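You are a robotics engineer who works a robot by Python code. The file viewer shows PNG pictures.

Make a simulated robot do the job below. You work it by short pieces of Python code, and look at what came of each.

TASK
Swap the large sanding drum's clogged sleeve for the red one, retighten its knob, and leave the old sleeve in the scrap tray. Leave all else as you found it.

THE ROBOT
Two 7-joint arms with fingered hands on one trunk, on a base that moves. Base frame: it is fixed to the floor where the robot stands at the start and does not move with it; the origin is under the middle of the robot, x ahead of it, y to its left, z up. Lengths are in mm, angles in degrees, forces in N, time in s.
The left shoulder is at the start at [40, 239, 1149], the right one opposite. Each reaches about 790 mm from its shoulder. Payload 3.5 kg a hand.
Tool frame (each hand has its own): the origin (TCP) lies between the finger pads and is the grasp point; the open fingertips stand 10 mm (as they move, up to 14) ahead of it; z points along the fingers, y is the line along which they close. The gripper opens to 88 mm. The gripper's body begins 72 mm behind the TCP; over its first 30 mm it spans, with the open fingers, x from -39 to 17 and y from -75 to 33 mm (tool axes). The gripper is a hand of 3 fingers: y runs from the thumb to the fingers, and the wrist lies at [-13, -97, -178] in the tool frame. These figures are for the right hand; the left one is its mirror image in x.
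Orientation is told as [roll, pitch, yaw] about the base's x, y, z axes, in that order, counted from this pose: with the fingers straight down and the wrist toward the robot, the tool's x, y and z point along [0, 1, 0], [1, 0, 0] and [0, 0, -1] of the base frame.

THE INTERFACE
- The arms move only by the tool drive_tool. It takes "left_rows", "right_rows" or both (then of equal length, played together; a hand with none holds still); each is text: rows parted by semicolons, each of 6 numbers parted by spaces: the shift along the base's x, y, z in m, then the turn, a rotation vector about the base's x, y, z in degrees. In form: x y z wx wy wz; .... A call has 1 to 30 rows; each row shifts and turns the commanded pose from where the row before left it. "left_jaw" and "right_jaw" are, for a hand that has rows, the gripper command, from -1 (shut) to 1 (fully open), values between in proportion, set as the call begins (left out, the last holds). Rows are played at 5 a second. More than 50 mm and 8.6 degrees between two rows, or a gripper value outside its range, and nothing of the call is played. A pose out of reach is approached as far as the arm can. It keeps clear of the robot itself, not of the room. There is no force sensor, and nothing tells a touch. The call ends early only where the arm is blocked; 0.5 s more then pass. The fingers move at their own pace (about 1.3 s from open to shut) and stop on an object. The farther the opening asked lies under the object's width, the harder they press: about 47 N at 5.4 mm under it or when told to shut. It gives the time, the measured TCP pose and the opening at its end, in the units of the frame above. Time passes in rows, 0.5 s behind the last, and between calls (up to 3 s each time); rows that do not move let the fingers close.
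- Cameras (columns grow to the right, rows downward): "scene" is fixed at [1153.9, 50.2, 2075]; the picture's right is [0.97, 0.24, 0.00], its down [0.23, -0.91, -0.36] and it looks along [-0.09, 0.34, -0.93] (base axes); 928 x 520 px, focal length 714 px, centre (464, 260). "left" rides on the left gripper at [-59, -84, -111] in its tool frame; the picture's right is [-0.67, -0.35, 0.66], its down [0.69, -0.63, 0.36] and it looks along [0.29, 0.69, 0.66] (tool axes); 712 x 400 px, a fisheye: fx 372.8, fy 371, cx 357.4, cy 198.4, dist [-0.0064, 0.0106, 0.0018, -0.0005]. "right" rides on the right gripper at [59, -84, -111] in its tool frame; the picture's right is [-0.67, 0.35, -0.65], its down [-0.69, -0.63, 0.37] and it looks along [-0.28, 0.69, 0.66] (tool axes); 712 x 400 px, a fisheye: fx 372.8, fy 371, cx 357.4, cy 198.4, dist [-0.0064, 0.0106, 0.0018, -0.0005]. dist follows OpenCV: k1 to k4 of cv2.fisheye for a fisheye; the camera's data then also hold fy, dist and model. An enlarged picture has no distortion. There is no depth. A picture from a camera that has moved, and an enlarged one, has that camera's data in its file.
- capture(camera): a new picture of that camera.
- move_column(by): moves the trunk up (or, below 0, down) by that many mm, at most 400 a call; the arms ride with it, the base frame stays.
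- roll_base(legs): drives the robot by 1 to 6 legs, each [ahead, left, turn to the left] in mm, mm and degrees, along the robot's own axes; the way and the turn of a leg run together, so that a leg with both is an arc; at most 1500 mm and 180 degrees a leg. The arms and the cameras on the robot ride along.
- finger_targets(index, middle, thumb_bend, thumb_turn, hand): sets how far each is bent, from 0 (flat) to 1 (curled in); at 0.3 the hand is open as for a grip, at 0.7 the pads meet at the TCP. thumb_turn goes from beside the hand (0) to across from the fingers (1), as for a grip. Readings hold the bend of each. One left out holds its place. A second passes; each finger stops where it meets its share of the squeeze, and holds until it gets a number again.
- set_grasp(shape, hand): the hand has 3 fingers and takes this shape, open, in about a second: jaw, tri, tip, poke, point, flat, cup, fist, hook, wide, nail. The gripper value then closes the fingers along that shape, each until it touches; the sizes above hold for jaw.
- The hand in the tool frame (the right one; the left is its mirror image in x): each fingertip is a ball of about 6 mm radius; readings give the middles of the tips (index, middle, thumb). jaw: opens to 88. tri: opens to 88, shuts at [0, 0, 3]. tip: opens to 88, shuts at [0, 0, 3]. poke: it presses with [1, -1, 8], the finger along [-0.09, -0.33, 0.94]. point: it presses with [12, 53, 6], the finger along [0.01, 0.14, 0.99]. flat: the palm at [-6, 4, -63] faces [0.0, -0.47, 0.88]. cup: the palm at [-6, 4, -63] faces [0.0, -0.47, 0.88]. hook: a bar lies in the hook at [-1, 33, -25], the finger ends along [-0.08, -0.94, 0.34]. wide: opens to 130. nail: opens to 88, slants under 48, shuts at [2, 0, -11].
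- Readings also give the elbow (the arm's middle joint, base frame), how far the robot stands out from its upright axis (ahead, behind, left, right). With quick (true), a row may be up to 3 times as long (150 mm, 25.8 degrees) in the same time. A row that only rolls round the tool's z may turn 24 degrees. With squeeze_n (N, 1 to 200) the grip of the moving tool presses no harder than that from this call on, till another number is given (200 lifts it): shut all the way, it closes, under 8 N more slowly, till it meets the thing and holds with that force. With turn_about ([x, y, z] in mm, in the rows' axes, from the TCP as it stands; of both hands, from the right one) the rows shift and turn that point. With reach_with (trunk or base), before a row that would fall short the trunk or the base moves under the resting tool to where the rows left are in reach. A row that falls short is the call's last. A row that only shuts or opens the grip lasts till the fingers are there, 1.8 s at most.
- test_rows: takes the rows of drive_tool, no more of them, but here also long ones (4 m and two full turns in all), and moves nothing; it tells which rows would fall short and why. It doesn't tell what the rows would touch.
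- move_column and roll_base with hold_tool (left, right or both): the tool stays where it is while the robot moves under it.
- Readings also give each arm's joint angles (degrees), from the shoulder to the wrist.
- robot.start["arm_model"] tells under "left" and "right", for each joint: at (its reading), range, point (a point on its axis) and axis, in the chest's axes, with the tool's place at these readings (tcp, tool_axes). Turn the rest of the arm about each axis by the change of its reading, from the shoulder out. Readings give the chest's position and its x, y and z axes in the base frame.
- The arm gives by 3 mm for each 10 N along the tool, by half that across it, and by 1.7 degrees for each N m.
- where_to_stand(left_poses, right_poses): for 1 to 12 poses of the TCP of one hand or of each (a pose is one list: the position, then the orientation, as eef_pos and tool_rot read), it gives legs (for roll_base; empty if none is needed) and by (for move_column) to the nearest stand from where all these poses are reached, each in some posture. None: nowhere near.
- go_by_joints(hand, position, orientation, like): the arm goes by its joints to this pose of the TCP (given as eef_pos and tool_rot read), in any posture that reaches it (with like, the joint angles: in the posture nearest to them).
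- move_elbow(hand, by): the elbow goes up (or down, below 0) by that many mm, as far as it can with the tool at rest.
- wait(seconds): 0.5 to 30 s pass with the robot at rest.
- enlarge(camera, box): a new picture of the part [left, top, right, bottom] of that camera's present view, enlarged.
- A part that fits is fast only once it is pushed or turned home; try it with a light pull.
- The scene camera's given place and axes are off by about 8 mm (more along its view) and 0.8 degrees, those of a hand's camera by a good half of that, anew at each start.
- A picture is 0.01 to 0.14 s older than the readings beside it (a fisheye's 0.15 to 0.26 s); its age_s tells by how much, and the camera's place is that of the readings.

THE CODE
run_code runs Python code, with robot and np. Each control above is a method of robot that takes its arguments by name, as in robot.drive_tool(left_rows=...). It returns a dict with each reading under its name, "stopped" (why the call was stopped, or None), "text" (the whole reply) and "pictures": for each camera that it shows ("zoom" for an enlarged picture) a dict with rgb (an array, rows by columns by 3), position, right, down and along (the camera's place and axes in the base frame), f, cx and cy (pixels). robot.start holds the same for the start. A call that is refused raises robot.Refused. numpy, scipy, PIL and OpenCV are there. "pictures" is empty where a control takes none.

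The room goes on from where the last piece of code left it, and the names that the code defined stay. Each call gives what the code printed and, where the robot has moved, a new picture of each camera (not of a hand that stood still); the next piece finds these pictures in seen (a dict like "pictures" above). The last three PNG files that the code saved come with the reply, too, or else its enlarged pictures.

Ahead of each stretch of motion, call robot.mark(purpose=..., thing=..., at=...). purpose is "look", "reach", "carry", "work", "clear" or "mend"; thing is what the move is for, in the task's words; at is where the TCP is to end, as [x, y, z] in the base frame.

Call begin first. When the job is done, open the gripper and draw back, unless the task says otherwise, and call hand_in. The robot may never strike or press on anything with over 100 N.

Request:
begin()

```text
The code runs in /workdir/runs/start0.
time: 0.0
left_eef_pos: [304.0, 470.1, 1017.1]
left_tool_rot: [-0.2, 0.0, 0.0]
left_width: 87.5
left_shape: jaw
left_bend: [0.3, 0.3, 0.3, 0.97]
left_fingertips: [[-5.7, 48.7, 1.7], [9.1, 50.8, 2.4], [-0.6, -49.8, 1.3]]
left_joint angles: [-37.8, 67.7, 61.7, 130.7, 109.5, -88.1, 39.4]
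left_elbow: [-61.6, 520.4, 1101.1]
right_eef_pos: [405.1, 3.1, 1086.5]
right_tool_rot: [-0.1, 0.1, 0.0]
right_width: 87.4
right_shape: jaw
right_bend: [0.3, 0.3, 0.3, 0.97]
right_fingertips: [[5.6, 48.7, 1.8], [-8.8, 50.0, 3.0], [0.3, -49.5, 1.1]]
right_joint angles: [117.9, 43.6, -76.8, 122.0, -137.8, 110.2, -111.0]
right_elbow: [339.0, -295.6, 1294.4]
trunk travel left (down, up): [-225.0, 230.0]
robot x, y, heading: [0.5, 0.7, -0.1]
stands out: [469.0, 230.0, 580.0, 351.0]
chest position: [14.1, 1.4, 1147.3]
chest axes: [[0.9899, -0.0002, -0.1416], [0.0, 1.0, -0.0016], [0.1416, 0.0015, 0.9899]]
at 0 s; pictures: scene, right, left
```

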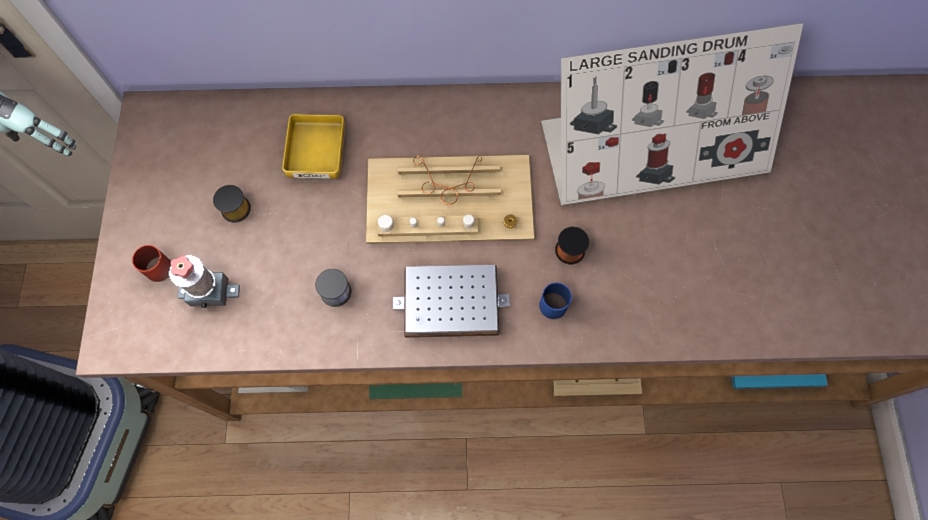

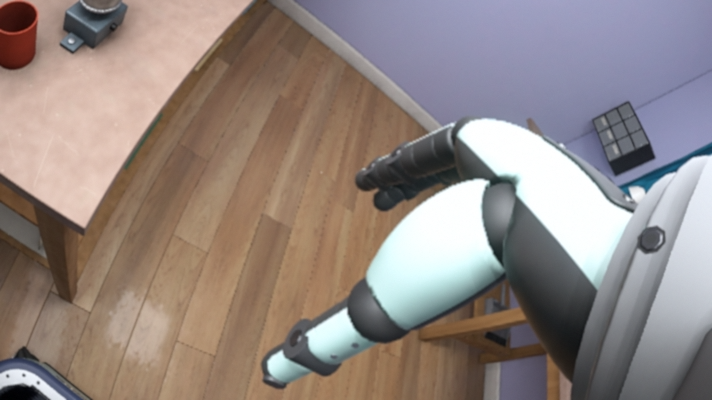

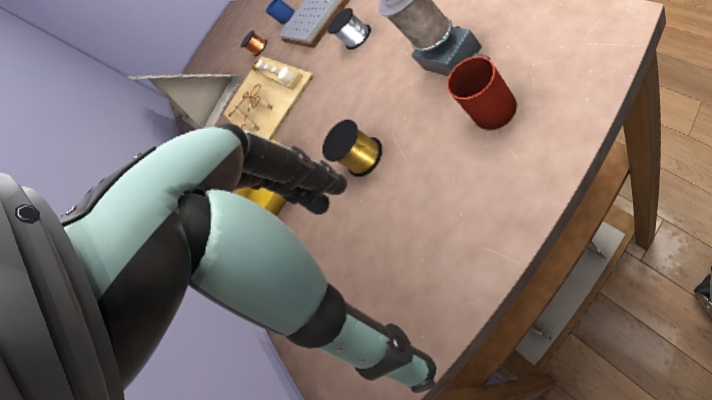

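```python
from PIL import Image
def sv(p,name):
    Image.fromarray(p['rgb']).save(name)
r=robot.enlarge(camera='scene',box=[540,15,810,215]); sv(r['pictures']['zoom'],'a.png'); print(r['text'])
r=robot.enlarge(camera='scene',box=[120,220,260,325]); sv(r['pictures']['zoom'],'b.png'); zb=r['pictures']['zoom']
r=robot.enlarge(camera='scene',box=[190,100,370,235]); sv(r['pictures']['zoom'],'c.png')
print({k:v for k,v in zb.items() if k!='rgb'}, zb['rgb'].shape)
print(robot.start.keys())
print(robot.start['arm_model'])
for c,p in robot.start['pictures'].items(): print(c,{k:v for k,v in p.items() if k!='rgb'})
```

```text
2.60 times; it has an f, cx and cy of its own
{'position': array([1153.9,   50.2, 2075. ]), 'right': array([0.9697, 0.2443, 0.    ]), 'down': array([ 0.2283, -0.9064, -0.3554]), 'along': array([-0.0868,  0.3447, -0.9347]), 'f': 3537.7, 'cx': 1821.0, 'cy': 198.1, 'age_s': 0.112} (520, 928, 3)
dict_keys(['stopped', 'text', 'time', 'left_eef_pos', 'left_tool_rot', 'left_width', 'left_shape', 'left_bend', 'left_fingertips', 'left_joint angles', 'left_elbow', 'right_eef_pos', 'right_tool_rot', 'right_width', 'right_shape', 'right_bend', 'right_fingertips', 'right_joint angles', 'right_elbow', 'trunk travel left (down, up)', 'robot x, y, heading', 'stands out', 'chest position', 'chest axes', 'pictures', 'arm_model'])
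{'left': {'at': [-37.81, 67.71, 61.66, 130.66, 109.46, -88.1, 39.39], 'range': [[-66.0, 170.0], [-23.0, 147.0], [-147.0, 147.0], [2.0, 144.0], [-164.0, 164.0], [-164.0, 164.0], [-172.0, 172.0]], 'point': [[37.7, 171.2, 1.2], [25.4, 237.4, 5.3], [-9.7, 317.4, -17.4], [-69.0, 517.5, -58.7], [15.4, 524.9, -13.8], [181.3, 480.7, 77.4], [220.4, 480.8, 38.6]], 'axis': [[0.0008, -0.9549, -0.297], [0.7911, 0.1822, -0.5839], [0.3895, -0.8861, 0.2511], [0.4724, -0.0419, -0.8804], [-0.8536, 0.2272, -0.4688], [-0.7426, -0.6686, -0.039], [-0.7095, -0.0011, 0.7047]], 'slides': [False, False, False, False, False, False, False], 'tcp': [302.6, 468.3, -84.9], 'tool_axes': [[0.0007, 1.0, 0.0023], [0.9898, -0.001, 0.1426], [0.1426, 0.0022, -0.9898]]}, 'right': {'at': [117.91, 43.62, -76.78, 121.99, -137.82, 110.19, -110.99], 'range': [[-66.0, 170.0], [-23.0, 147.0], [-147.0, 147.0], [2.0, 144.0], [-164.0, 164.0], [-164.0, 164.0], [-172.0, 172.0]], 'point': [[37.7, -174.8, 0.7], [55.3, -233.6, 28.6], [126.7, -260.9, 76.7], [301.3, -297.0, 192.8], [307.9, -201.3, 192.3], [271.9, -13.2, 159.0], [310.9, -13.1, 120.2]], 'axis': [[-0.0003, -0.9558, 0.2941], [0.4697, -0.2598, -0.8438], [0.7904, -0.302, 0.5329], [-0.5471, 0.0431, 0.8359], [-0.1852, 0.9677, -0.1711], [-0.2161, 0.312, -0.9252], [0.7087, 0.002, -0.7055]], 'slides': [False, False, False, False, False, False, False], 'tcp': [393.0, -0.1, -3.3], 'tool_axes': [[-0.0007, 1.0, 0.0021], [0.9899, 0.0004, 0.1415], [0.1415, 0.0022, -0.99]]}}
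scene {'position': array([1153.9,   50.2, 2075. ]), 'right': array([0.9697, 0.2443, 0.    ]), 'down': array([ 0.2283, -0.9064, -0.3554]), 'along': array([-0.0868,  0.3447, -0.9347]), 'f': 714.3, 'cx': 464.0, 'cy': 260.0, 'age_s': 0.112}
right {'position': array([ 319.4,   62.3, 1199.6]), 'right': array([ 0.3505, -0.6686,  0.6558]), 'down': array([-0.6296, -0.6866, -0.3635]), 'along': array([ 0.6933, -0.2855, -0.6617]), 'f': 372.8, 'cx': 357.4, 'cy': 198.4, 'fy': 371.0, 'dist': array([-0.0064,  0.0106,  0.0018, -0.0005]), 'model': 'fisheye', 'age_s': 0.191}
left {'position': array([ 220.7,  412.3, 1128.8]), 'right': array([-0.3486, -0.6706, -0.6547]), 'down': array([-0.6303,  0.6848, -0.3658]), 'along': array([ 0.6937,  0.2852, -0.6614]), 'f': 372.8, 'cx': 357.4, 'cy': 198.4, 'fy': 371.0, 'dist': array([-0.0064,  0.0106,  0.0018, -0.0005]), 'model': 'fisheye', 'age_s': 0.203}
at 0 s; pictures: a.png, b.png, c.png
```

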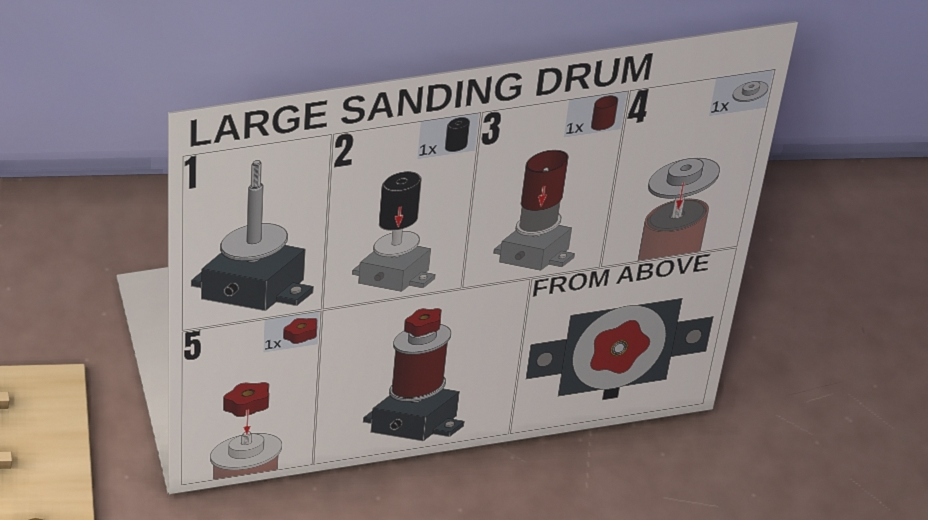

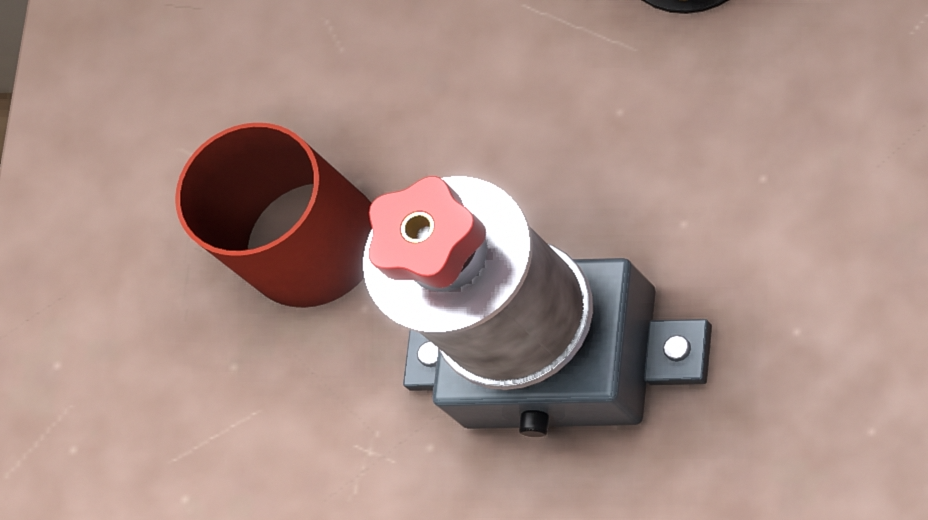

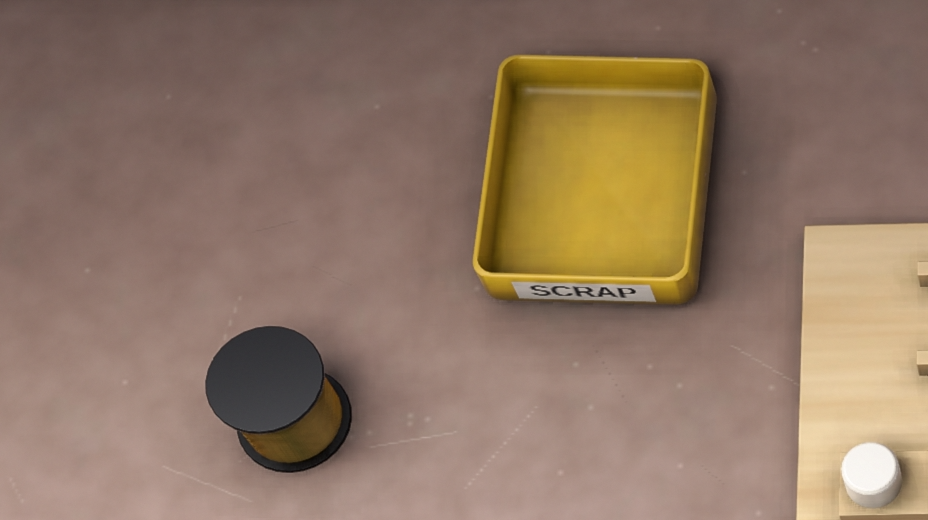

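```python
r=robot.enlarge(camera='left',box=[360,0,560,140]); sv(r['pictures']['zoom'],'a.png'); zl=r['pictures']['zoom']
r=robot.enlarge(camera='right',box=[0,0,150,85]); sv(r['pictures']['zoom'],'b.png'); zr=r['pictures']['zoom']
r=robot.enlarge(camera='scene',box=[565,60,725,200]); sv(r['pictures']['zoom'],'c.png')
for z in (zl,zr): print({k:v for k,v in z.items() if k!='rgb'}, z['rgb'].shape)
```

```text
{'position': array([ 220.7,  412.3, 1128.8]), 'right': array([-0.3486, -0.6706, -0.6547]), 'down': array([-0.6303,  0.6848, -0.3658]), 'along': array([ 0.6937,  0.2852, -0.6614]), 'f': 1057.5, 'cx': -7.7, 'cy': 793.8, 'age_s': 0.203} (712, 712, 3)
{'position': array([ 319.4,   62.3, 1199.6]), 'right': array([ 0.3505, -0.6686,  0.6558]), 'down': array([-0.6296, -0.6866, -0.3635]), 'along': array([ 0.6933, -0.2855, -0.6617]), 'f': 698.9, 'cx': 1163.4, 'cy': 804.3, 'age_s': 0.191} (712, 712, 3)
at 0 s; pictures: a.png, b.png, c.png
```

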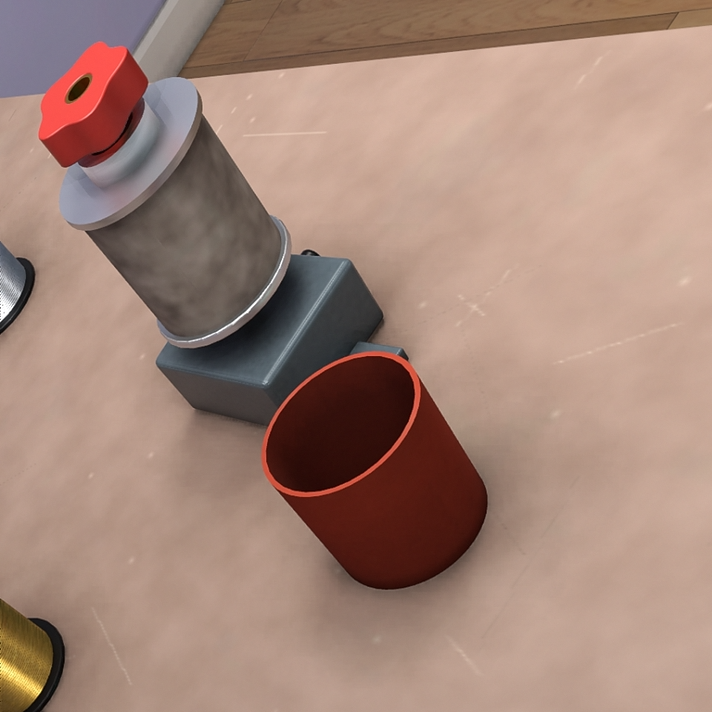

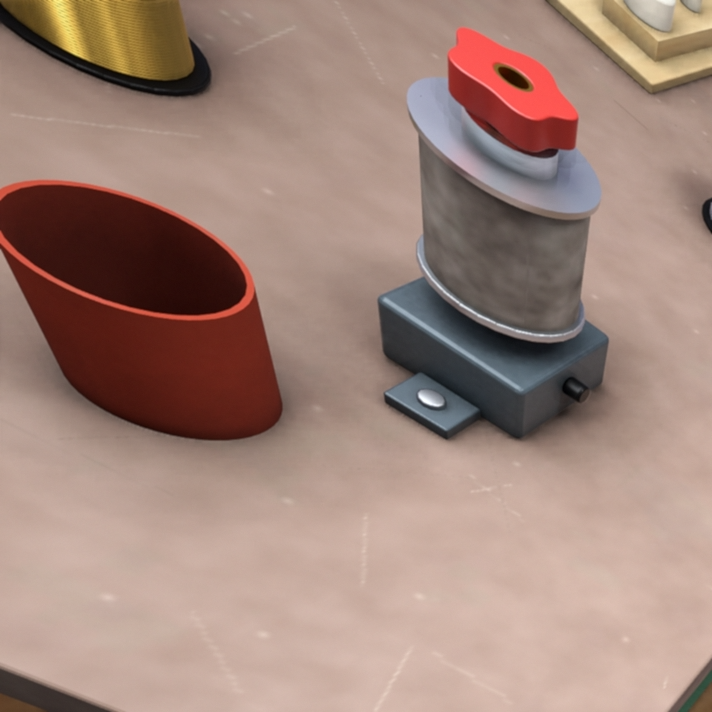

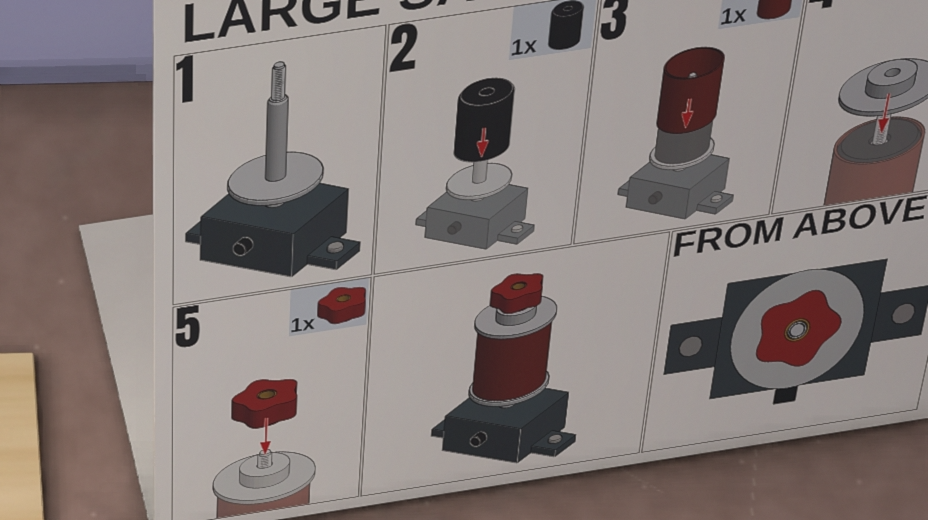

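```python
import cv2
def ray(p,u,v):
    if p.get('model')=='fisheye':
        K=np.array([[p['f'],0,p['cx']],[0,p['fy'],p['cy']],[0,0,1.]])
        x,y=cv2.fisheye.undistortPoints(np.array([[[u,v]]],float),K,np.array(p['dist'],float)).ravel()
    else:
        x=(u-p['cx'])/p['f']; y=(v-p['cy'])/p['f']
    d=p['along']+x*p['right']+y*p['down']
    return np.array(p['position'],float), d/np.linalg.norm(d)
def tri(obs):
    A=np.zeros((3,3)); b=np.zeros(3); rs=[]
    for p,u,v in obs:
        o,d=ray(p,u,v); M=np.eye(3)-np.outer(d,d); A+=M; b+=M@o; rs.append((o,M))
    X=np.linalg.solve(A,b)
    return X.round(1),[round(float(np.linalg.norm(M@(X-o))),1) for o,M in rs]
def atz(p,u,v,z):
    o,d=ray(p,u,v); return (o+d*(z-o[2])/d[2]).round(1)
def proj(p,X):
    X=np.atleast_2d(np.array(X,float))-p['position']
    c=np.stack([X@p['right'],X@p['down'],X@p['along']],1)
    if p.get('model')=='fisheye':
        r=np.hypot(c[:,0],c[:,1]); th=np.arctan2(r,c[:,2]); k=p['dist']
        td=th*(1+k[0]*th**2+k[1]*th**4+k[2]*th**6+k[3]*th**8)
        return np.stack([p['cx']+p['f']*td*c[:,0]/r,p['cy']+p['fy']*td*c[:,1]/r],1)
    return np.stack([p['cx']+p['f']*c[:,0]/c[:,2],p['cy']+p['f']*c[:,1]/c[:,2]],1)
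print('knob top',tri([(zb,417.5,227),(zl,79,87),(zr,513,76)]), tri([(zl,79,87),(zr,513,76)]))
print('sleeve top',tri([(zb,248,188),(zl,341,424),(zr,125,250)]))
print('bolt',tri([(zb,428,353),(zr,431,398)]))
print('scratch x',tri([(zb,370,452),(zl,473,306),(zr,490,489)]),tri([(zl,473,306),(zr,490,489)]))
print('button',tri([(zb,534,428),(zr,581,394)]))
S0=robot.start['pictures']['scene']
print('table corner',tri([(S0,77,375),(robot.start['pictures']['left'],663,6),(robot.start['pictures']['right'],83,228)]))
r=robot.enlarge(camera='scene',box=[580,68,615,100]); sv(r['pictures']['zoom'],'a.png')
r=robot.enlarge(camera='scene',box=[572,155,615,205]); sv(r['pictures']['zoom'],'b.png')
r=robot.enlarge(camera='scene',box=[690,40,805,185]); sv(r['pictures']['zoom'],'c.png')
```

```text
knob top (array([593.3, 336.5, 964.6]), [4.1, 3.5, 5.3]) (array([585.2, 335.4, 969.4]), [1.5, 1.5])
sleeve top (array([484.2, 357. , 878.7]), [4.5, 3.5, 6.0])
bolt (array([548.4, 327.9, 823.9]), [3.0, 3.0])
scratch x (array([538.8, 284.8, 820.7]), [3.2, 3.6, 5.0]) (array([532.6, 284.2, 827.4]), [2.3, 2.3])
button (array([602.6, 307.5, 834.4]), [2.3, 2.3])
table corner (array([417.9, 135.1, 815.7]), [4.7, 4.2, 6.2])
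at 0 s; pictures: a.png, b.png, c.png
```

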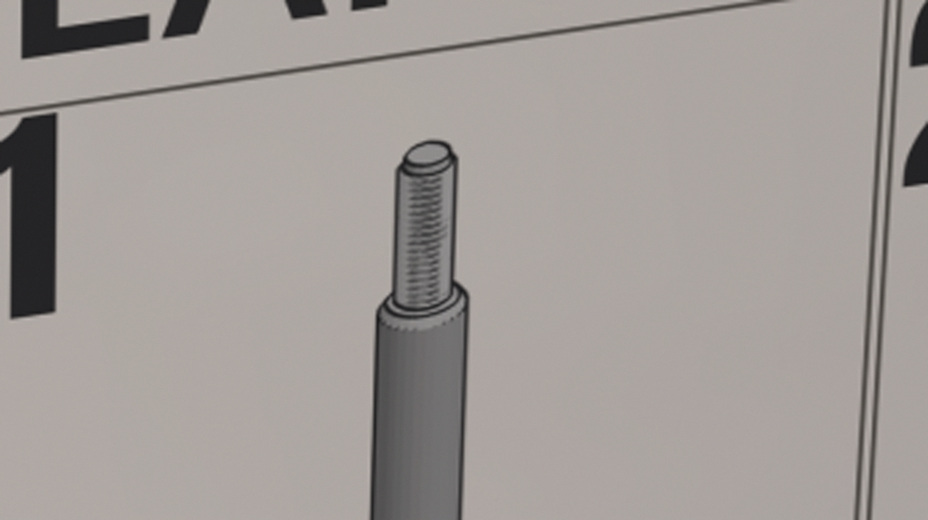

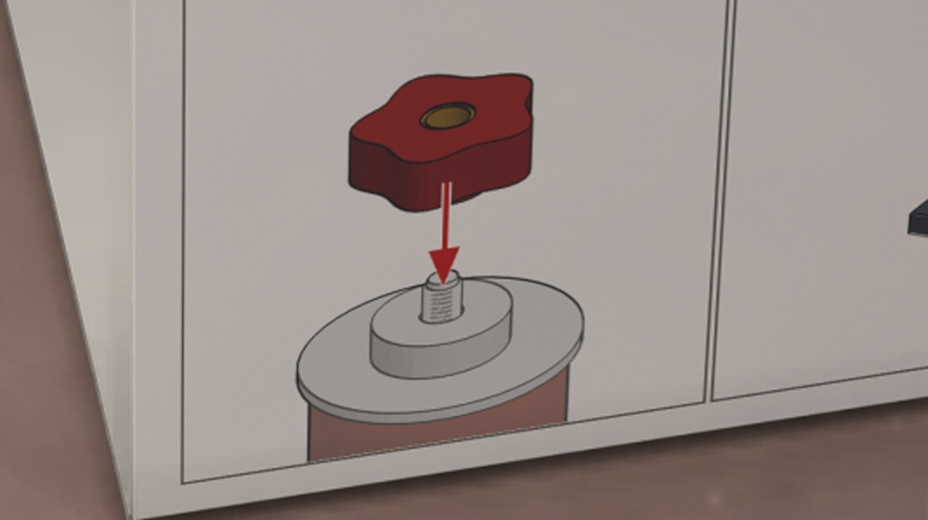

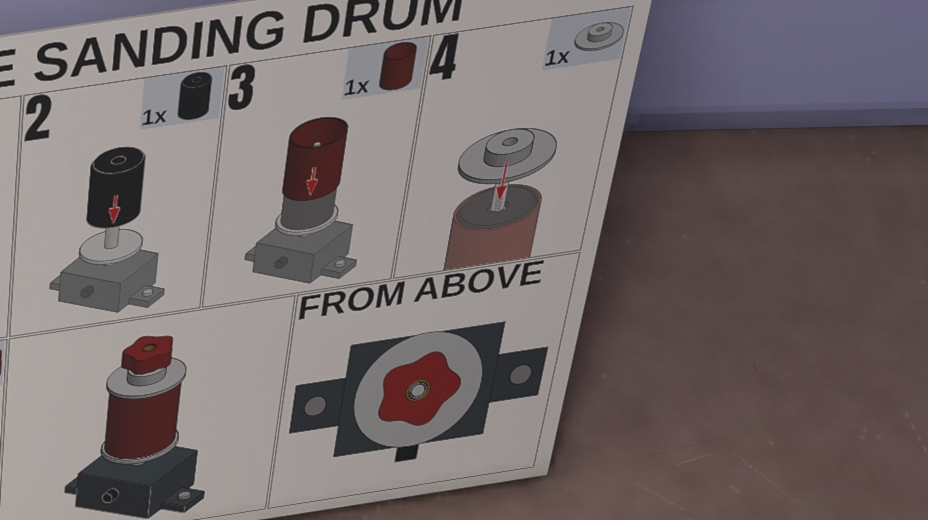

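```python
Z=820
for n,(u,v,z) in dict(c1=(77,375,Z),c2=(124,91,Z),c3=(928,355,Z),c4=(928,73,Z),tray1=(290,114,Z+25),tray2=(344,115,Z+25),tray3=(340,172,Z+25),tray4=(283,171,Z+25),gold=(236,208,Z),goldtop=(228,199,Z+60),silver=(336,293,Z),board1=(366,242,Z),board2=(368,159,Z),basecorner=(158,397,100),basec2=(105,515,100),leg=(232,418,0),basec3=(35,350,200)).items():
    print(n,atz(S0,u,v,z))
zl2=robot.enlarge(camera='left',box=[370,0,490,90])['pictures']['zoom']; sv(zl2,'a.png')
zr2=robot.enlarge(camera='right',box=[55,0,135,60])['pictures']['zoom']; sv(zr2,'b.png')
zs2=robot.enlarge(camera='scene',box=[0,230,280,520])['pictures']['zoom']; sv(zs2,'c.png')
for z in (zl2,zr2,zs2): print({k:v for k,v in z.items() if k in('f','cx','cy')}, z['rgb'].shape)
```

```text
c1 [425.9 134.2 820. ]
c2 [265.1 703.6 820. ]
c3 [1886.8  539.5  820. ]
c4 [1874.6 1154.6  820. ]
tray1 [626.4 721.5 845. ]
tray2 [731.7 745.6 845. ]
tray3 [762.8 621.7 845. ]
tray4 [655.3 596.9 845. ]
gold [583.7 509.6 820. ]
goldtop [590.1 501.3 880. ]
silver [824. 392. 820.]
board1 [848.1 503.  820. ]
board2 [800.  674.6 820. ]
basecorner [251.1 180.6 100. ]
basec2 [ 237.3 -138.9  100. ]
leg [434.6 183.    0. ]
basec3 [-72.1 210.6 200. ]
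{'f': 1874.9, 'cx': -65.5, 'cy': 1222.4} (712, 712, 3)
{'f': 1448.8, 'cx': 1754.7, 'cy': 1260.1} (712, 712, 3)
{'f': 1280.9, 'cx': 832.0, 'cy': 53.8} (520, 928, 3)
at 0 s; pictures: a.png, b.png, c.png
```

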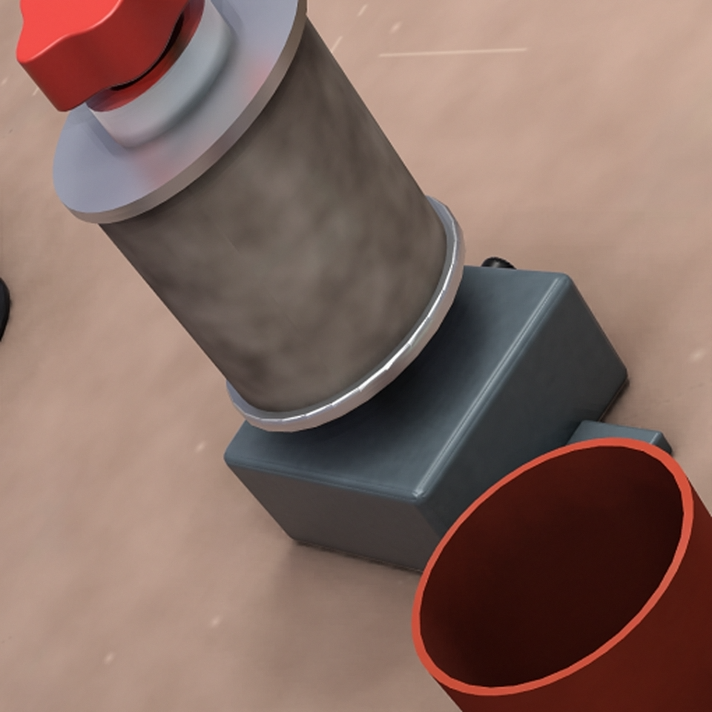

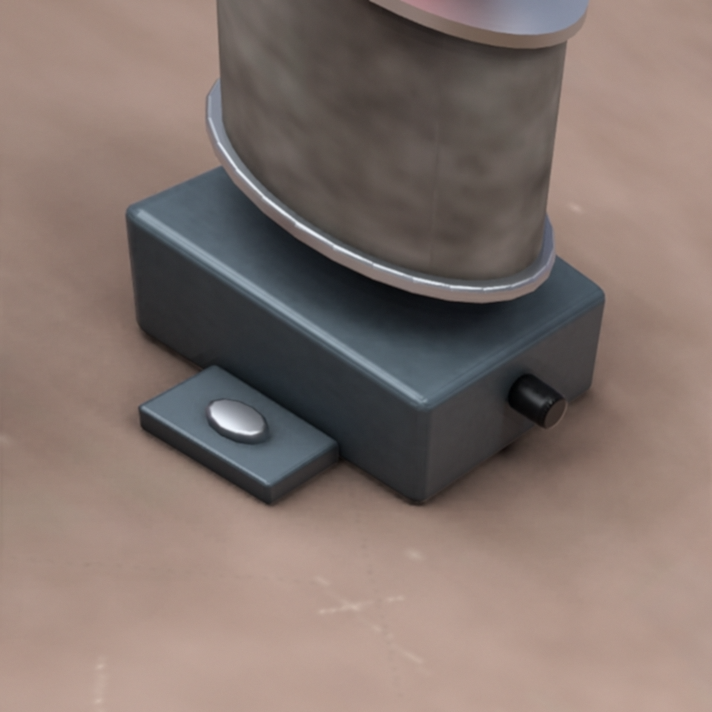

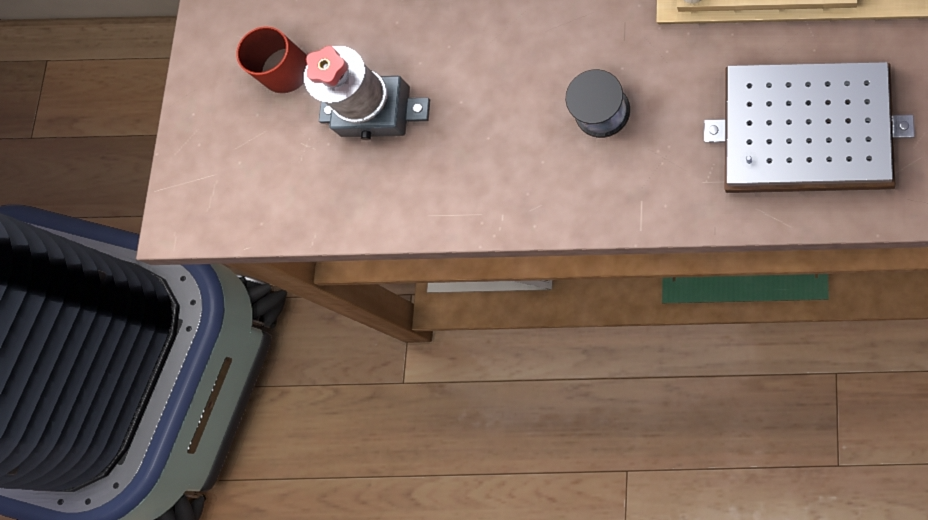

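```python
from scipy.spatial.transform import Rotation as Rot
from scipy.optimize import least_squares
from scipy import ndimage as ndi
L0=robot.start['pictures']['left']; R0=robot.start['pictures']['right']
for p,c in ((zb,'scene'),(zs2,'scene'),(S0,'scene'),(zl,'left'),(zl2,'left'),(L0,'left'),(zr,'right'),(zr2,'right'),(R0,'right')): p['cam']=c
CORR={'scene':np.zeros(6),'left':np.zeros(6),'right':np.zeros(6)}
def cc(p,corr=None):
    c=(corr or CORR)[p['cam']]
    M=np.stack([p['right'],p['down'],p['along']],1).astype(float)
    U,_,Vt=np.linalg.svd(M); M=U@Vt
    q={k:v for k,v in p.items()}
    q['position']=np.array(p['position'],float)+M@c[:3]
    M2=M@Rot.from_rotvec(np.radians(c[3:])).as_matrix()
    q['right'],q['down'],q['along']=M2.T
    return q
RB=np.array([[0,1,0],[1,0,0],[0,0,-1.]]).T
def toolR(rpy): return Rot.from_euler('xyz',rpy,degrees=True).as_matrix()@RB
def tips(r,h='left'): return np.array(r[h+'_eef_pos'])+np.array(r[h+'_fingertips'])@toolR(r[h+'_tool_rot']).T
print(proj(L0,tips(robot.start)), proj(R0,tips(robot.start,'right')))
def rows_txt(rows): return '; '.join(' '.join(f'{v:.5f}' for v in (*(np.array(r[:3])/1000),*r[3:])) for r in rows)
d=np.array([590,336,963])-np.array(robot.start['left_eef_pos'])
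for s in (1,-1):
    t=robot.test_rows(left_rows=rows_txt([[*d,0,0,0]]+[[0,0,0,0,0,s*10]]*24))
    print(s,t['text'])
a=robot.enlarge(camera='left',box=[270,150,370,230])['pictures']['zoom']; sv(a,'a.png'); a['cam']='left'; zlf=a
b=robot.enlarge(camera='left',box=[370,320,450,400])['pictures']['zoom']; sv(b,'b.png'); b['cam']='left'; zlt=b
print(proj(a,tips(robot.start)),proj(b,tips(robot.start)))
```

```text
[[343.60325445 186.03568906]
 [323.94350773 204.38249241]
 [428.53409031 373.96106887]] [[372.5981694  186.32741722]
 [390.29508174 205.17799927]
 [291.17692953 369.57088059]]
1 left hand would fall short: row 16, 17, 18, 19, 20, 21, 22, 23, 24, 25 (row 16: joint 7 at its end (1 is at the shoulder); short by 0.0 mm and 9.0 degrees; the last pose is in reach with the trunk moved by -50.0 mm; with reach_with the robot looks for a place from which the rows are in reach)
left fingertips at the last pose, as now bent (base frame): [[560.0, 296.0, 964.0], [571.0, 289.0, 963.0], [614.0, 380.0, 965.0]]
-1 left hand would fall short: row 13, 14, 15, 16, 17, 18, 19, 20, 21, 22, 23, 24, 25 (row 13: the arm is stretched; short by 1.0 mm and 10.0 degrees; another posture of the arm reaches the last pose; with reach_with the robot looks for a place from which the rows are in reach)
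left fingertips at the last pose, as now bent (base frame): [[569.0, 381.0, 964.0], [556.0, 375.0, 963.0], [614.0, 293.0, 965.0]]
[[ 527.66358307  329.62685609]
 [ 390.20993544  458.17184992]
 [1167.62601326 1764.89083455]] [[-144.74370483 -953.24881616]
 [-279.77715146 -826.96716512]
 [ 483.95065251  456.74389903]]
at 0 s; pictures: scene, a.png, b.png
```

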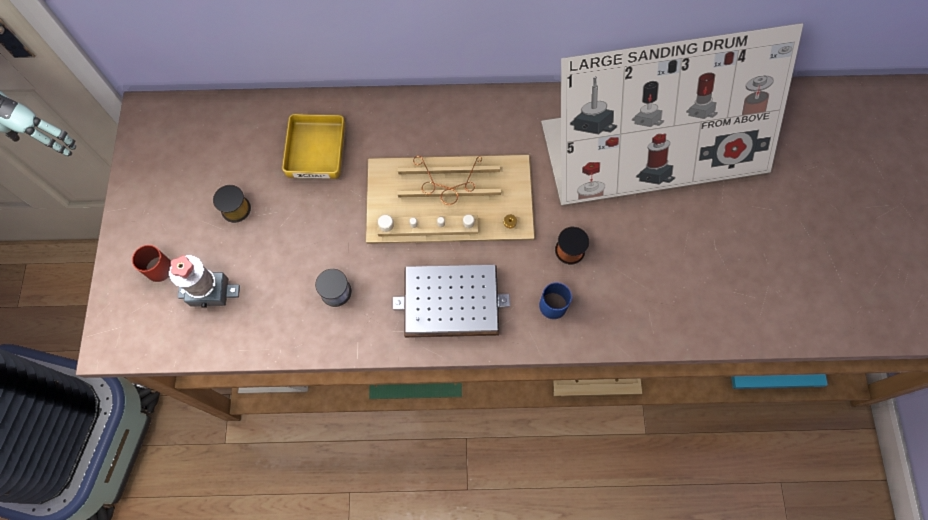

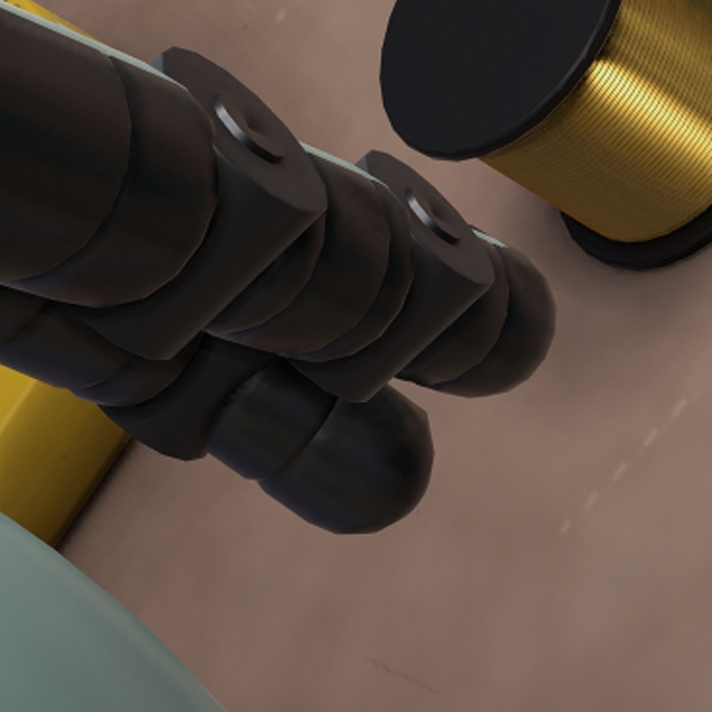

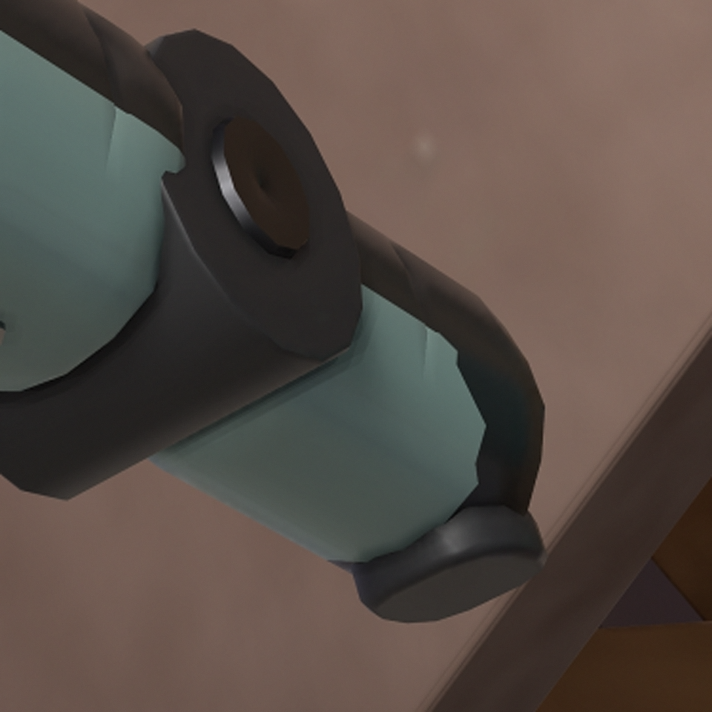

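```python
for p in (zlf,zlt): p['cam']='left'
T0=tips(robot.start)
# point tracks: name -> (obs list, fixed xyz or 'table' or None)
PT={
 'x':([(zb,370,452),(zl,473,306),(zr2,355,606),(zr,490,489)],'table'),
 'sc1':([(zb,262,411),(zl,555,363),(zr,366,515)],'table'),
 'dot1':([(zb,248,382),(zl,555,414),(zr,287,501)],'table'),
 'corner':([(S0,77,375),(L0,663,6),(R0,83,228)],'table'),
 'hole':([(zb,417.5,227),(zl,79,87),(zr,513,76)],None),
 'hFL':([(zb,435,402),(zl2,567,276),(zr2,428,408)],None),
 'hBL':([(zl2,420,497),(zr2,129,211)],None),
 'hFR':([(zb,615,400),(zr2,603,291)],None),
 'hBR':([(zb,626,261),(zl2,227,457)],None),
 'bolt':([(zb,428,353),(zr2,237,415)],None),
 'idx':([(zlf,478,320)],T0[0]),'mid':([(zlf,352,452)],T0[1]),
}
def ba(PT,CI=None,geo0=None,verbose=True,cams=('scene','left','right')):
    names=[n for n in PT if not isinstance(PT[n][1],np.ndarray)]
    geo0=dict(geo0 or {'zt':820.}); gk=list(geo0)
    x0=[CORR[c] for c in cams]+[np.array([geo0[k] for k in gk],float)]+[tri([(cc(p),u,v) for p,u,v in PT[n][0]])[0] for n in names]
    x0=np.concatenate(x0); nc=6*len(cams)
    def un(x):
        co=dict(CORR); co.update({c:x[6*i:6*i+6] for i,c in enumerate(cams)})
        g=dict(zip(gk,x[nc:nc+len(gk)])); P=dict(zip(names,x[nc+len(gk):].reshape(-1,3)))
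        return co,g,P
    def f(x,rep=False):
        co,g,P=un(x); res=[]; cache={}
        def C(p):
            if id(p) not in cache: cache[id(p)]=cc(p,co)
            return cache[id(p)]
        for c in cams: res+=list(co[c]/(np.array([4,4,8,.5,.5,.5]) if c=='scene' else np.array([2.5,2.5,3,.3,.3,.3])))
        for n,(obs,k) in PT.items():
            X=k if isinstance(k,np.ndarray) else P[n]; e=[]
            for p,u,v in obs:
                q=C(p); dist=np.linalg.norm(X-q['position']); s=max(.5,1.0*dist/q['f'])
                r=(proj(q,X)[0]-[u,v])*dist/q['f']; res+=list(r/s); e.append(round(float(np.linalg.norm(r)),1))
            if isinstance(k,str): res.append((X[2]-g['zt'])/.2)
            if rep: print(n,X.round(1),e)
        for p,uv,fn,w in (CI or []):
            q=C(p); r=circ_res(q,uv,*fn(g)); res+=list(r/w*np.sqrt(6/len(r)))
            if rep: print(p['cam'],fn.__name__,len(r),'rms',round(float(np.sqrt((r**2).mean())),2),'mean',round(float(r.mean()),2))
        return np.array(res)
    s=least_squares(f,x0,loss='soft_l1',f_scale=2.)
    if verbose: f(s.x,True)
    return un(s.x)
def rays(q,uv):
    uv=np.asarray(uv,float)
    if q.get('model')=='fisheye':
        K=np.array([[q['f'],0,q['cx']],[0,q['fy'],q['cy']],[0,0,1.]])
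        xy=cv2.fisheye.undistortPoints(uv[None],K,np.array(q['dist'],float))[0]
    else: xy=(uv-[q['cx'],q['cy']])/q['f']
    d=q['along']+xy[:,:1]*q['right']+xy[:,1:]*q['down']
    return d/np.linalg.norm(d,axis=1,keepdims=True)
def circ_res(q,uv,x,y,z,r):
    d=rays(q,uv); o=q['position']; P=o+d*((z-o[2])/d[:,2])[:,None]
    v=P-[x,y,z]; rr=np.linalg.norm(v,axis=1); n=v/rr[:,None]
    t=np.stack([-n[:,1],n[:,0],0*rr],1); m=np.cross(t,d); m/=np.linalg.norm(m,axis=1,keepdims=True)
    return (rr-r)*np.abs((m*n).sum(1))
co,g,P=ba(PT); print(co,g)
CORR.update(co)
def circle(x,y,z,r,a0=0,a1=360,n=90):
    a=np.radians(np.linspace(a0,a1,n)); return np.stack([x+r*np.cos(a),y+r*np.sin(a),z+0*a],1)
def overlay(p,curves,name,pts=None):
    im=p['rgb'].copy(); q=cc(p)
    for c in curves:
        uv=proj(q,c)
        for u,v in uv:
            if 0<=u<im.shape[1] and 0<=v<im.shape[0]: cv2.circle(im,(int(round(u*16)),int(round(v*16))),12,(0,255,0),-1,cv2.LINE_AA,4)
    if pts is not None:
        for u,v in pts: cv2.circle(im,(int(round(u*16)),int(round(v*16))),14,(0,255,255),-1,cv2.LINE_AA,4)
    Image.fromarray(im).save(name); return im
X=P['hole']; zt=g['zt']
sl=tri([(cc(zb),248,188),(cc(zl),341,424),(cc(zr),125,250)]); print(sl); sl=sl[0]
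cur=[circle(*X,4.2,n=20),circle(*X,18),circle(X[0],X[1],X[2]-27,28.5),circle(X[0],X[1],X[2]-92,28.5),circle(*sl,25.3),circle(sl[0],sl[1],zt,25.3)]
overlay(zb,cur,'a.png');overlay(zl,cur,'b.png');overlay(zr,cur,'c.png');
```

```text
x [530.2 281.8 827.7] [1.2, 0.4, 0.3, 1.1]
sc1 [484.  286.7 827.6] [0.4, 0.0, 0.3]
dot1 [468.8 300.4 827.4] [6.5, 0.3, 1.0]
corner [410.5 135.3 827.5] [4.4, 1.3, 0.2]
hole [584.5 332.9 968.4] [0.1, 0.1, 0.2]
hFL [561.  298.7 859.3] [0.8, 0.4, 0.5]
hBL [546.8 349.6 859.4] [0.1, 0.1]
hFR [622.8 316.7 858.7] [0.9, 0.4]
hBR [608.1 366.5 859.5] [0.4, 0.4]
bolt [540.5 320.5 838.4] [0.2, 0.1]
idx [ 352.7  464.4 1015.4] [0.4]
mid [ 354.8  479.2 1014.7] [0.3]
{'scene': array([-0.50863003,  0.84579952,  0.57226628,  0.07972768, -0.58926296,
        0.21878908]), 'left': array([ 2.20166614,  0.2400503 , -2.26949899, -0.09582899,  0.32174705,
       -0.11101864]), 'right': array([-0.57768979, -0.89353004,  1.76594027, -0.11188347, -0.00538631,
        0.05067965])} {'zt': np.float64(827.5526146603491)}
(array([476.5, 353. , 885.5]), [0.5, 0.7, 0.5])
at 0 s; pictures: a.png, b.png, c.png
```

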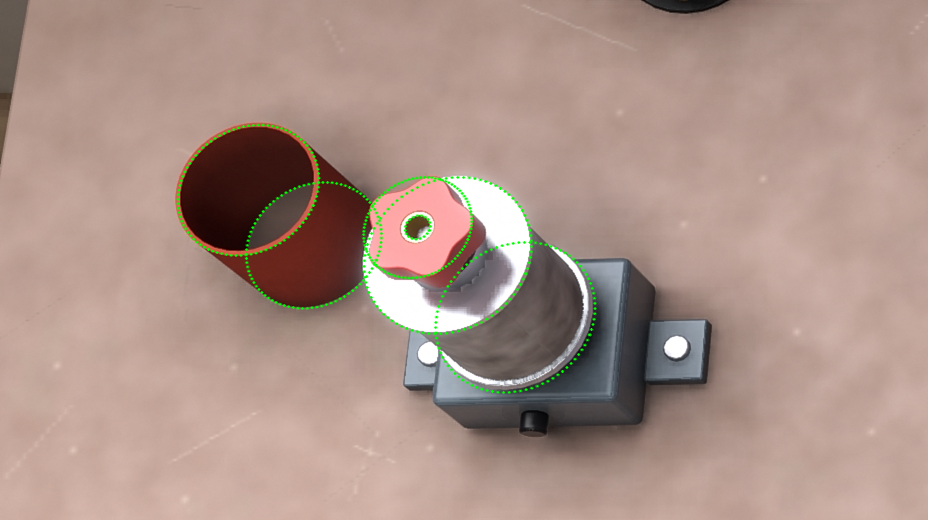

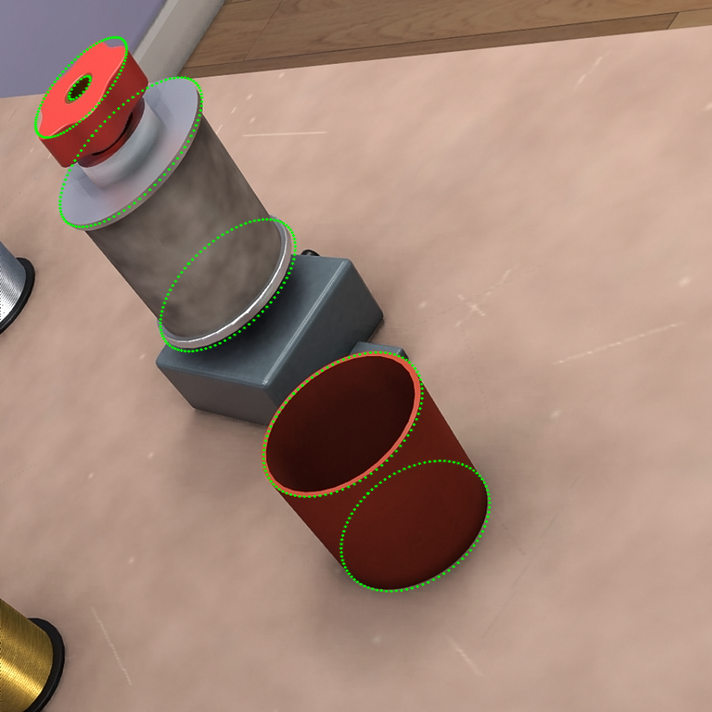

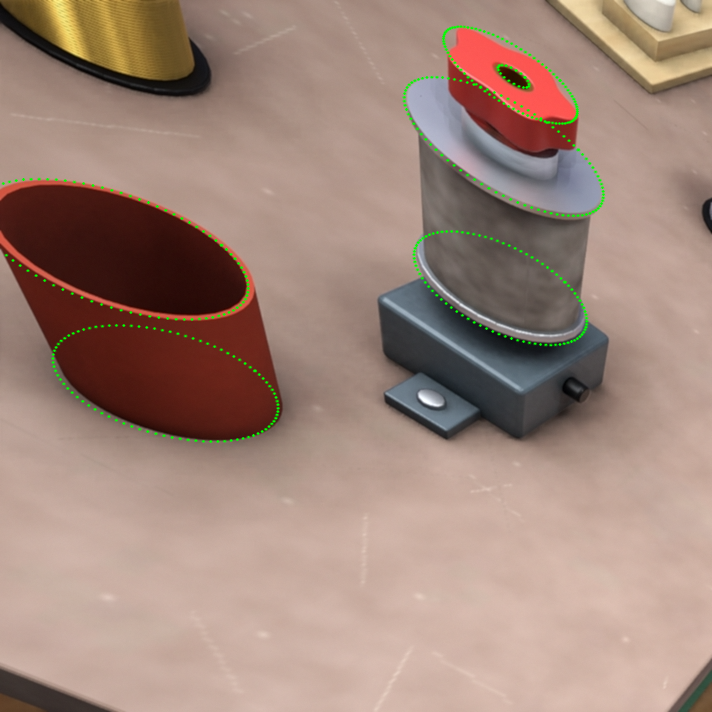

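```python
def zoom_at(cam,X,half,base=None):
    """enlarge around world point X, half = half-size in mm"""
    p=robot.capture(camera=cam)['pictures'][cam]; p['cam']=cam; q=cc(p)
    X=np.array(X,float); d=X-q['position']; d/=np.linalg.norm(d)
    e1=np.cross(d,q['down']); e1/=np.linalg.norm(e1); e2=np.cross(d,e1)
    uv=proj(q,[X+half*(a*e1+b*e2) for a,b in((1,0),(-1,0),(0,1),(0,-1))])
    H,W=p['rgb'].shape[:2]
    box=[int(max(0,uv[:,0].min())),int(max(0,uv[:,1].min())),int(min(W,uv[:,0].max()+1)),int(min(H,uv[:,1].max()+1))]
    z=robot.enlarge(camera=cam,box=box)['pictures']['zoom']; z['cam']=cam
    return z
def topview(p,c,z,half=30,s=10):
    q=cc(p); n=int(2*half*s); gx,gy=np.meshgrid((np.arange(n)-n/2)/s,(np.arange(n)-n/2)/s)
    Pw=np.stack([c[0]+gx.ravel(),c[1]-gy.ravel(),np.full(n*n,z)],1)
    uv=proj(q,Pw).astype(np.float32)
    return cv2.remap(p['rgb'],uv[:,0].reshape(n,n),uv[:,1].reshape(n,n),cv2.INTER_CUBIC)
zk=zoom_at('scene',X,35)
tv=[topview(p,X,X[2],25,10) for p in (zk,zl,zr)]
Image.fromarray(np.hstack(tv)).save('a.png'); sv(zk,'b.png')
```

```text
at 0 s; pictures: a.png, b.png
```

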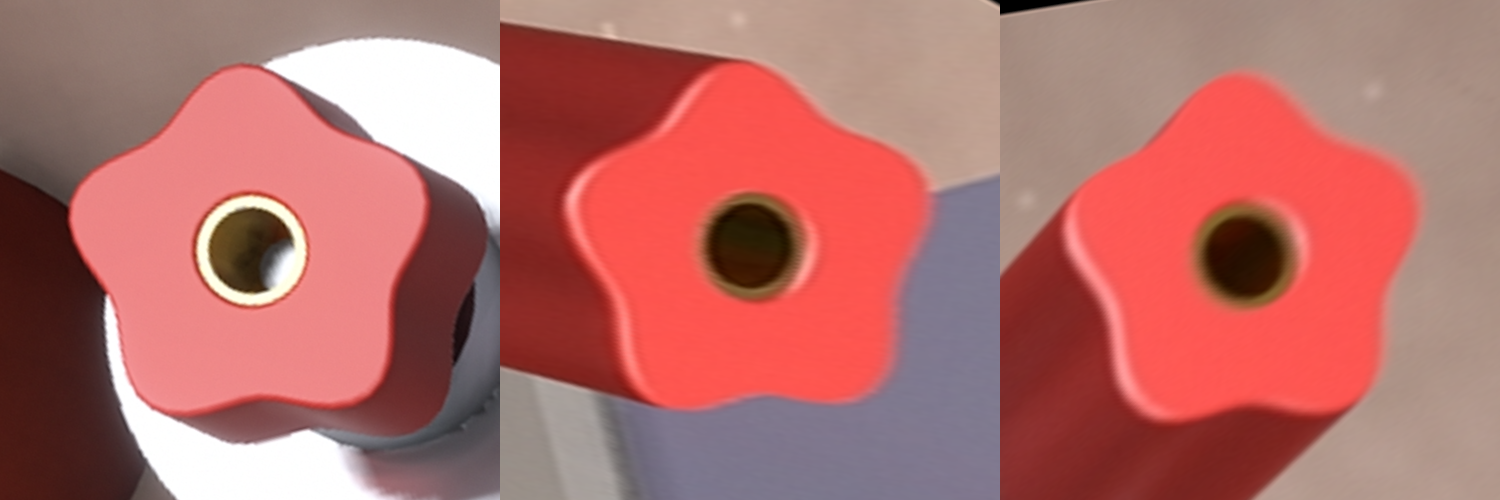

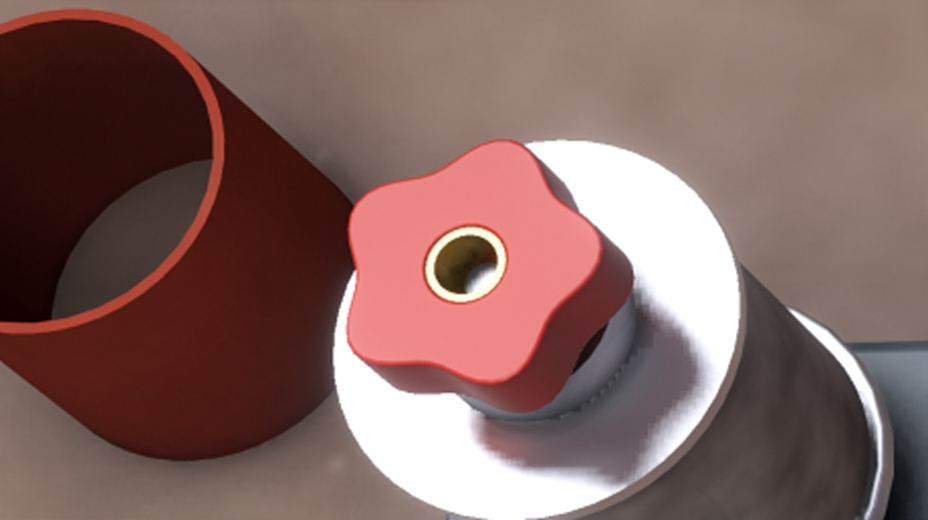

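```python
CMD={'p':np.array(robot.start['left_eef_pos'],float),'R':toolR(robot.start['left_tool_rot'])}
LAST=robot.start
def jawv(w): return float(np.clip(2*w/88-1,-1,1))
def show(r):
    print('t',r['time'],'stop',r['stopped'],'pos',r['left_eef_pos'],'rot',r['left_tool_rot'],'w',r['left_width'],'cmd',CMD['p'].round(1))
    print('   tips',r['left_fingertips'],'bend',r['left_bend'],'q',r['left_joint angles'],'chest',r['chest position'],'R',r['right_eef_pos'])
def mkrows(poses):
    rows=[]; p,R=CMD['p'],CMD['R']
    for p2,R2 in poses:
        rows.append([*(p2-p),*np.degrees(Rot.from_matrix(R2@R.T).as_rotvec())]); p,R=p2,R2
    return rows
def play(poses,w=None,sq=None,quiet=False):
    global LAST
    kw={}
    if w is not None: kw['left_jaw']=jawv(w)
    if sq is not None: kw['squeeze_n']=sq
    r=robot.drive_tool(left_rows=rows_txt(mkrows(poses)),**kw)
    CMD['p'],CMD['R']=np.array(poses[-1][0],float),poses[-1][1]; LAST=r
    if not quiet or r['stopped']: show(r)
    if r['stopped']: print(r['text'])
    return r
def ease(n):
    t=np.arange(1,n+1)/n
    return t if n<3 else 0.5*t+0.5*(1-np.cos(np.pi*t))/2
def path(wps,rpy=None,n=None,vmax=40,wmax=8,rot_span=(0,1),rad=25):
    """rounded polyline from the commanded pose through wps; orientation slerped to rpy"""
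    P=[CMD['p']]+[np.array(w,float) for w in wps]; pts=[P[0]]
    for i in range(1,len(P)-1):
        a,b=P[i-1]-P[i],P[i+1]-P[i]; k=min(rad,np.linalg.norm(a)*.5,np.linalg.norm(b)*.5)
        A,B=P[i]+a/np.linalg.norm(a)*k,P[i]+b/np.linalg.norm(b)*k
        pts+=[(1-t)**2*A+2*t*(1-t)*P[i]+t*t*B for t in np.linspace(0,1,9)]
    pts=np.array(pts+[P[-1]]); s=np.r_[0,np.cumsum(np.linalg.norm(np.diff(pts,axis=0),axis=1)+1e-9)]
    rv=np.zeros(3) if rpy is None else Rot.from_matrix(toolR(rpy)@CMD['R'].T).as_rotvec()
    ang=np.degrees(np.linalg.norm(rv))
    if n is None: n=int(np.ceil(max(1,1.3*s[-1]/vmax,1.3*ang/wmax/(rot_span[1]-rot_span[0]))))
    out=[]
    for e in ease(n):
        f=np.clip((e-rot_span[0])/(rot_span[1]-rot_span[0]),0,1)
        out.append((np.array([np.interp(e*s[-1],s,pts[:,k]) for k in range(3)]),Rot.from_rotvec(rv*f).as_matrix()@CMD['R']))
    return out
def hold(n=1): return [(CMD['p'].copy(),CMD['R'].copy())]*n
AX=np.array([584.5,333.])
robot.mark(purpose='reach',thing="the drum's knob",at=[584.5,333,966])
r=play(path([[540,355,1030],[*AX,1003]],[0,0,-54],vmax=42),w=62)
```

```text
t 3.5 stop None pos [587.1, 332.0, 1007.7] rot [0.3, -0.1, -54.1] w 61.4 cmd [ 584.5  333.  1003. ]
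   tips [[-5.2, 36.6, 3.2], [8.6, 37.2, 2.0], [0.2, -37.1, 3.3]] bend [0.42, 0.42, 0.42, 0.99] q [59.7, 63.4, -24.3, 75.8, 122.7, -96.6, -7.1] chest [17.4, 0.9, 1144.0] R [405.1, 2.8, 1086.5]
at 3 s; pictures: scene, left
```

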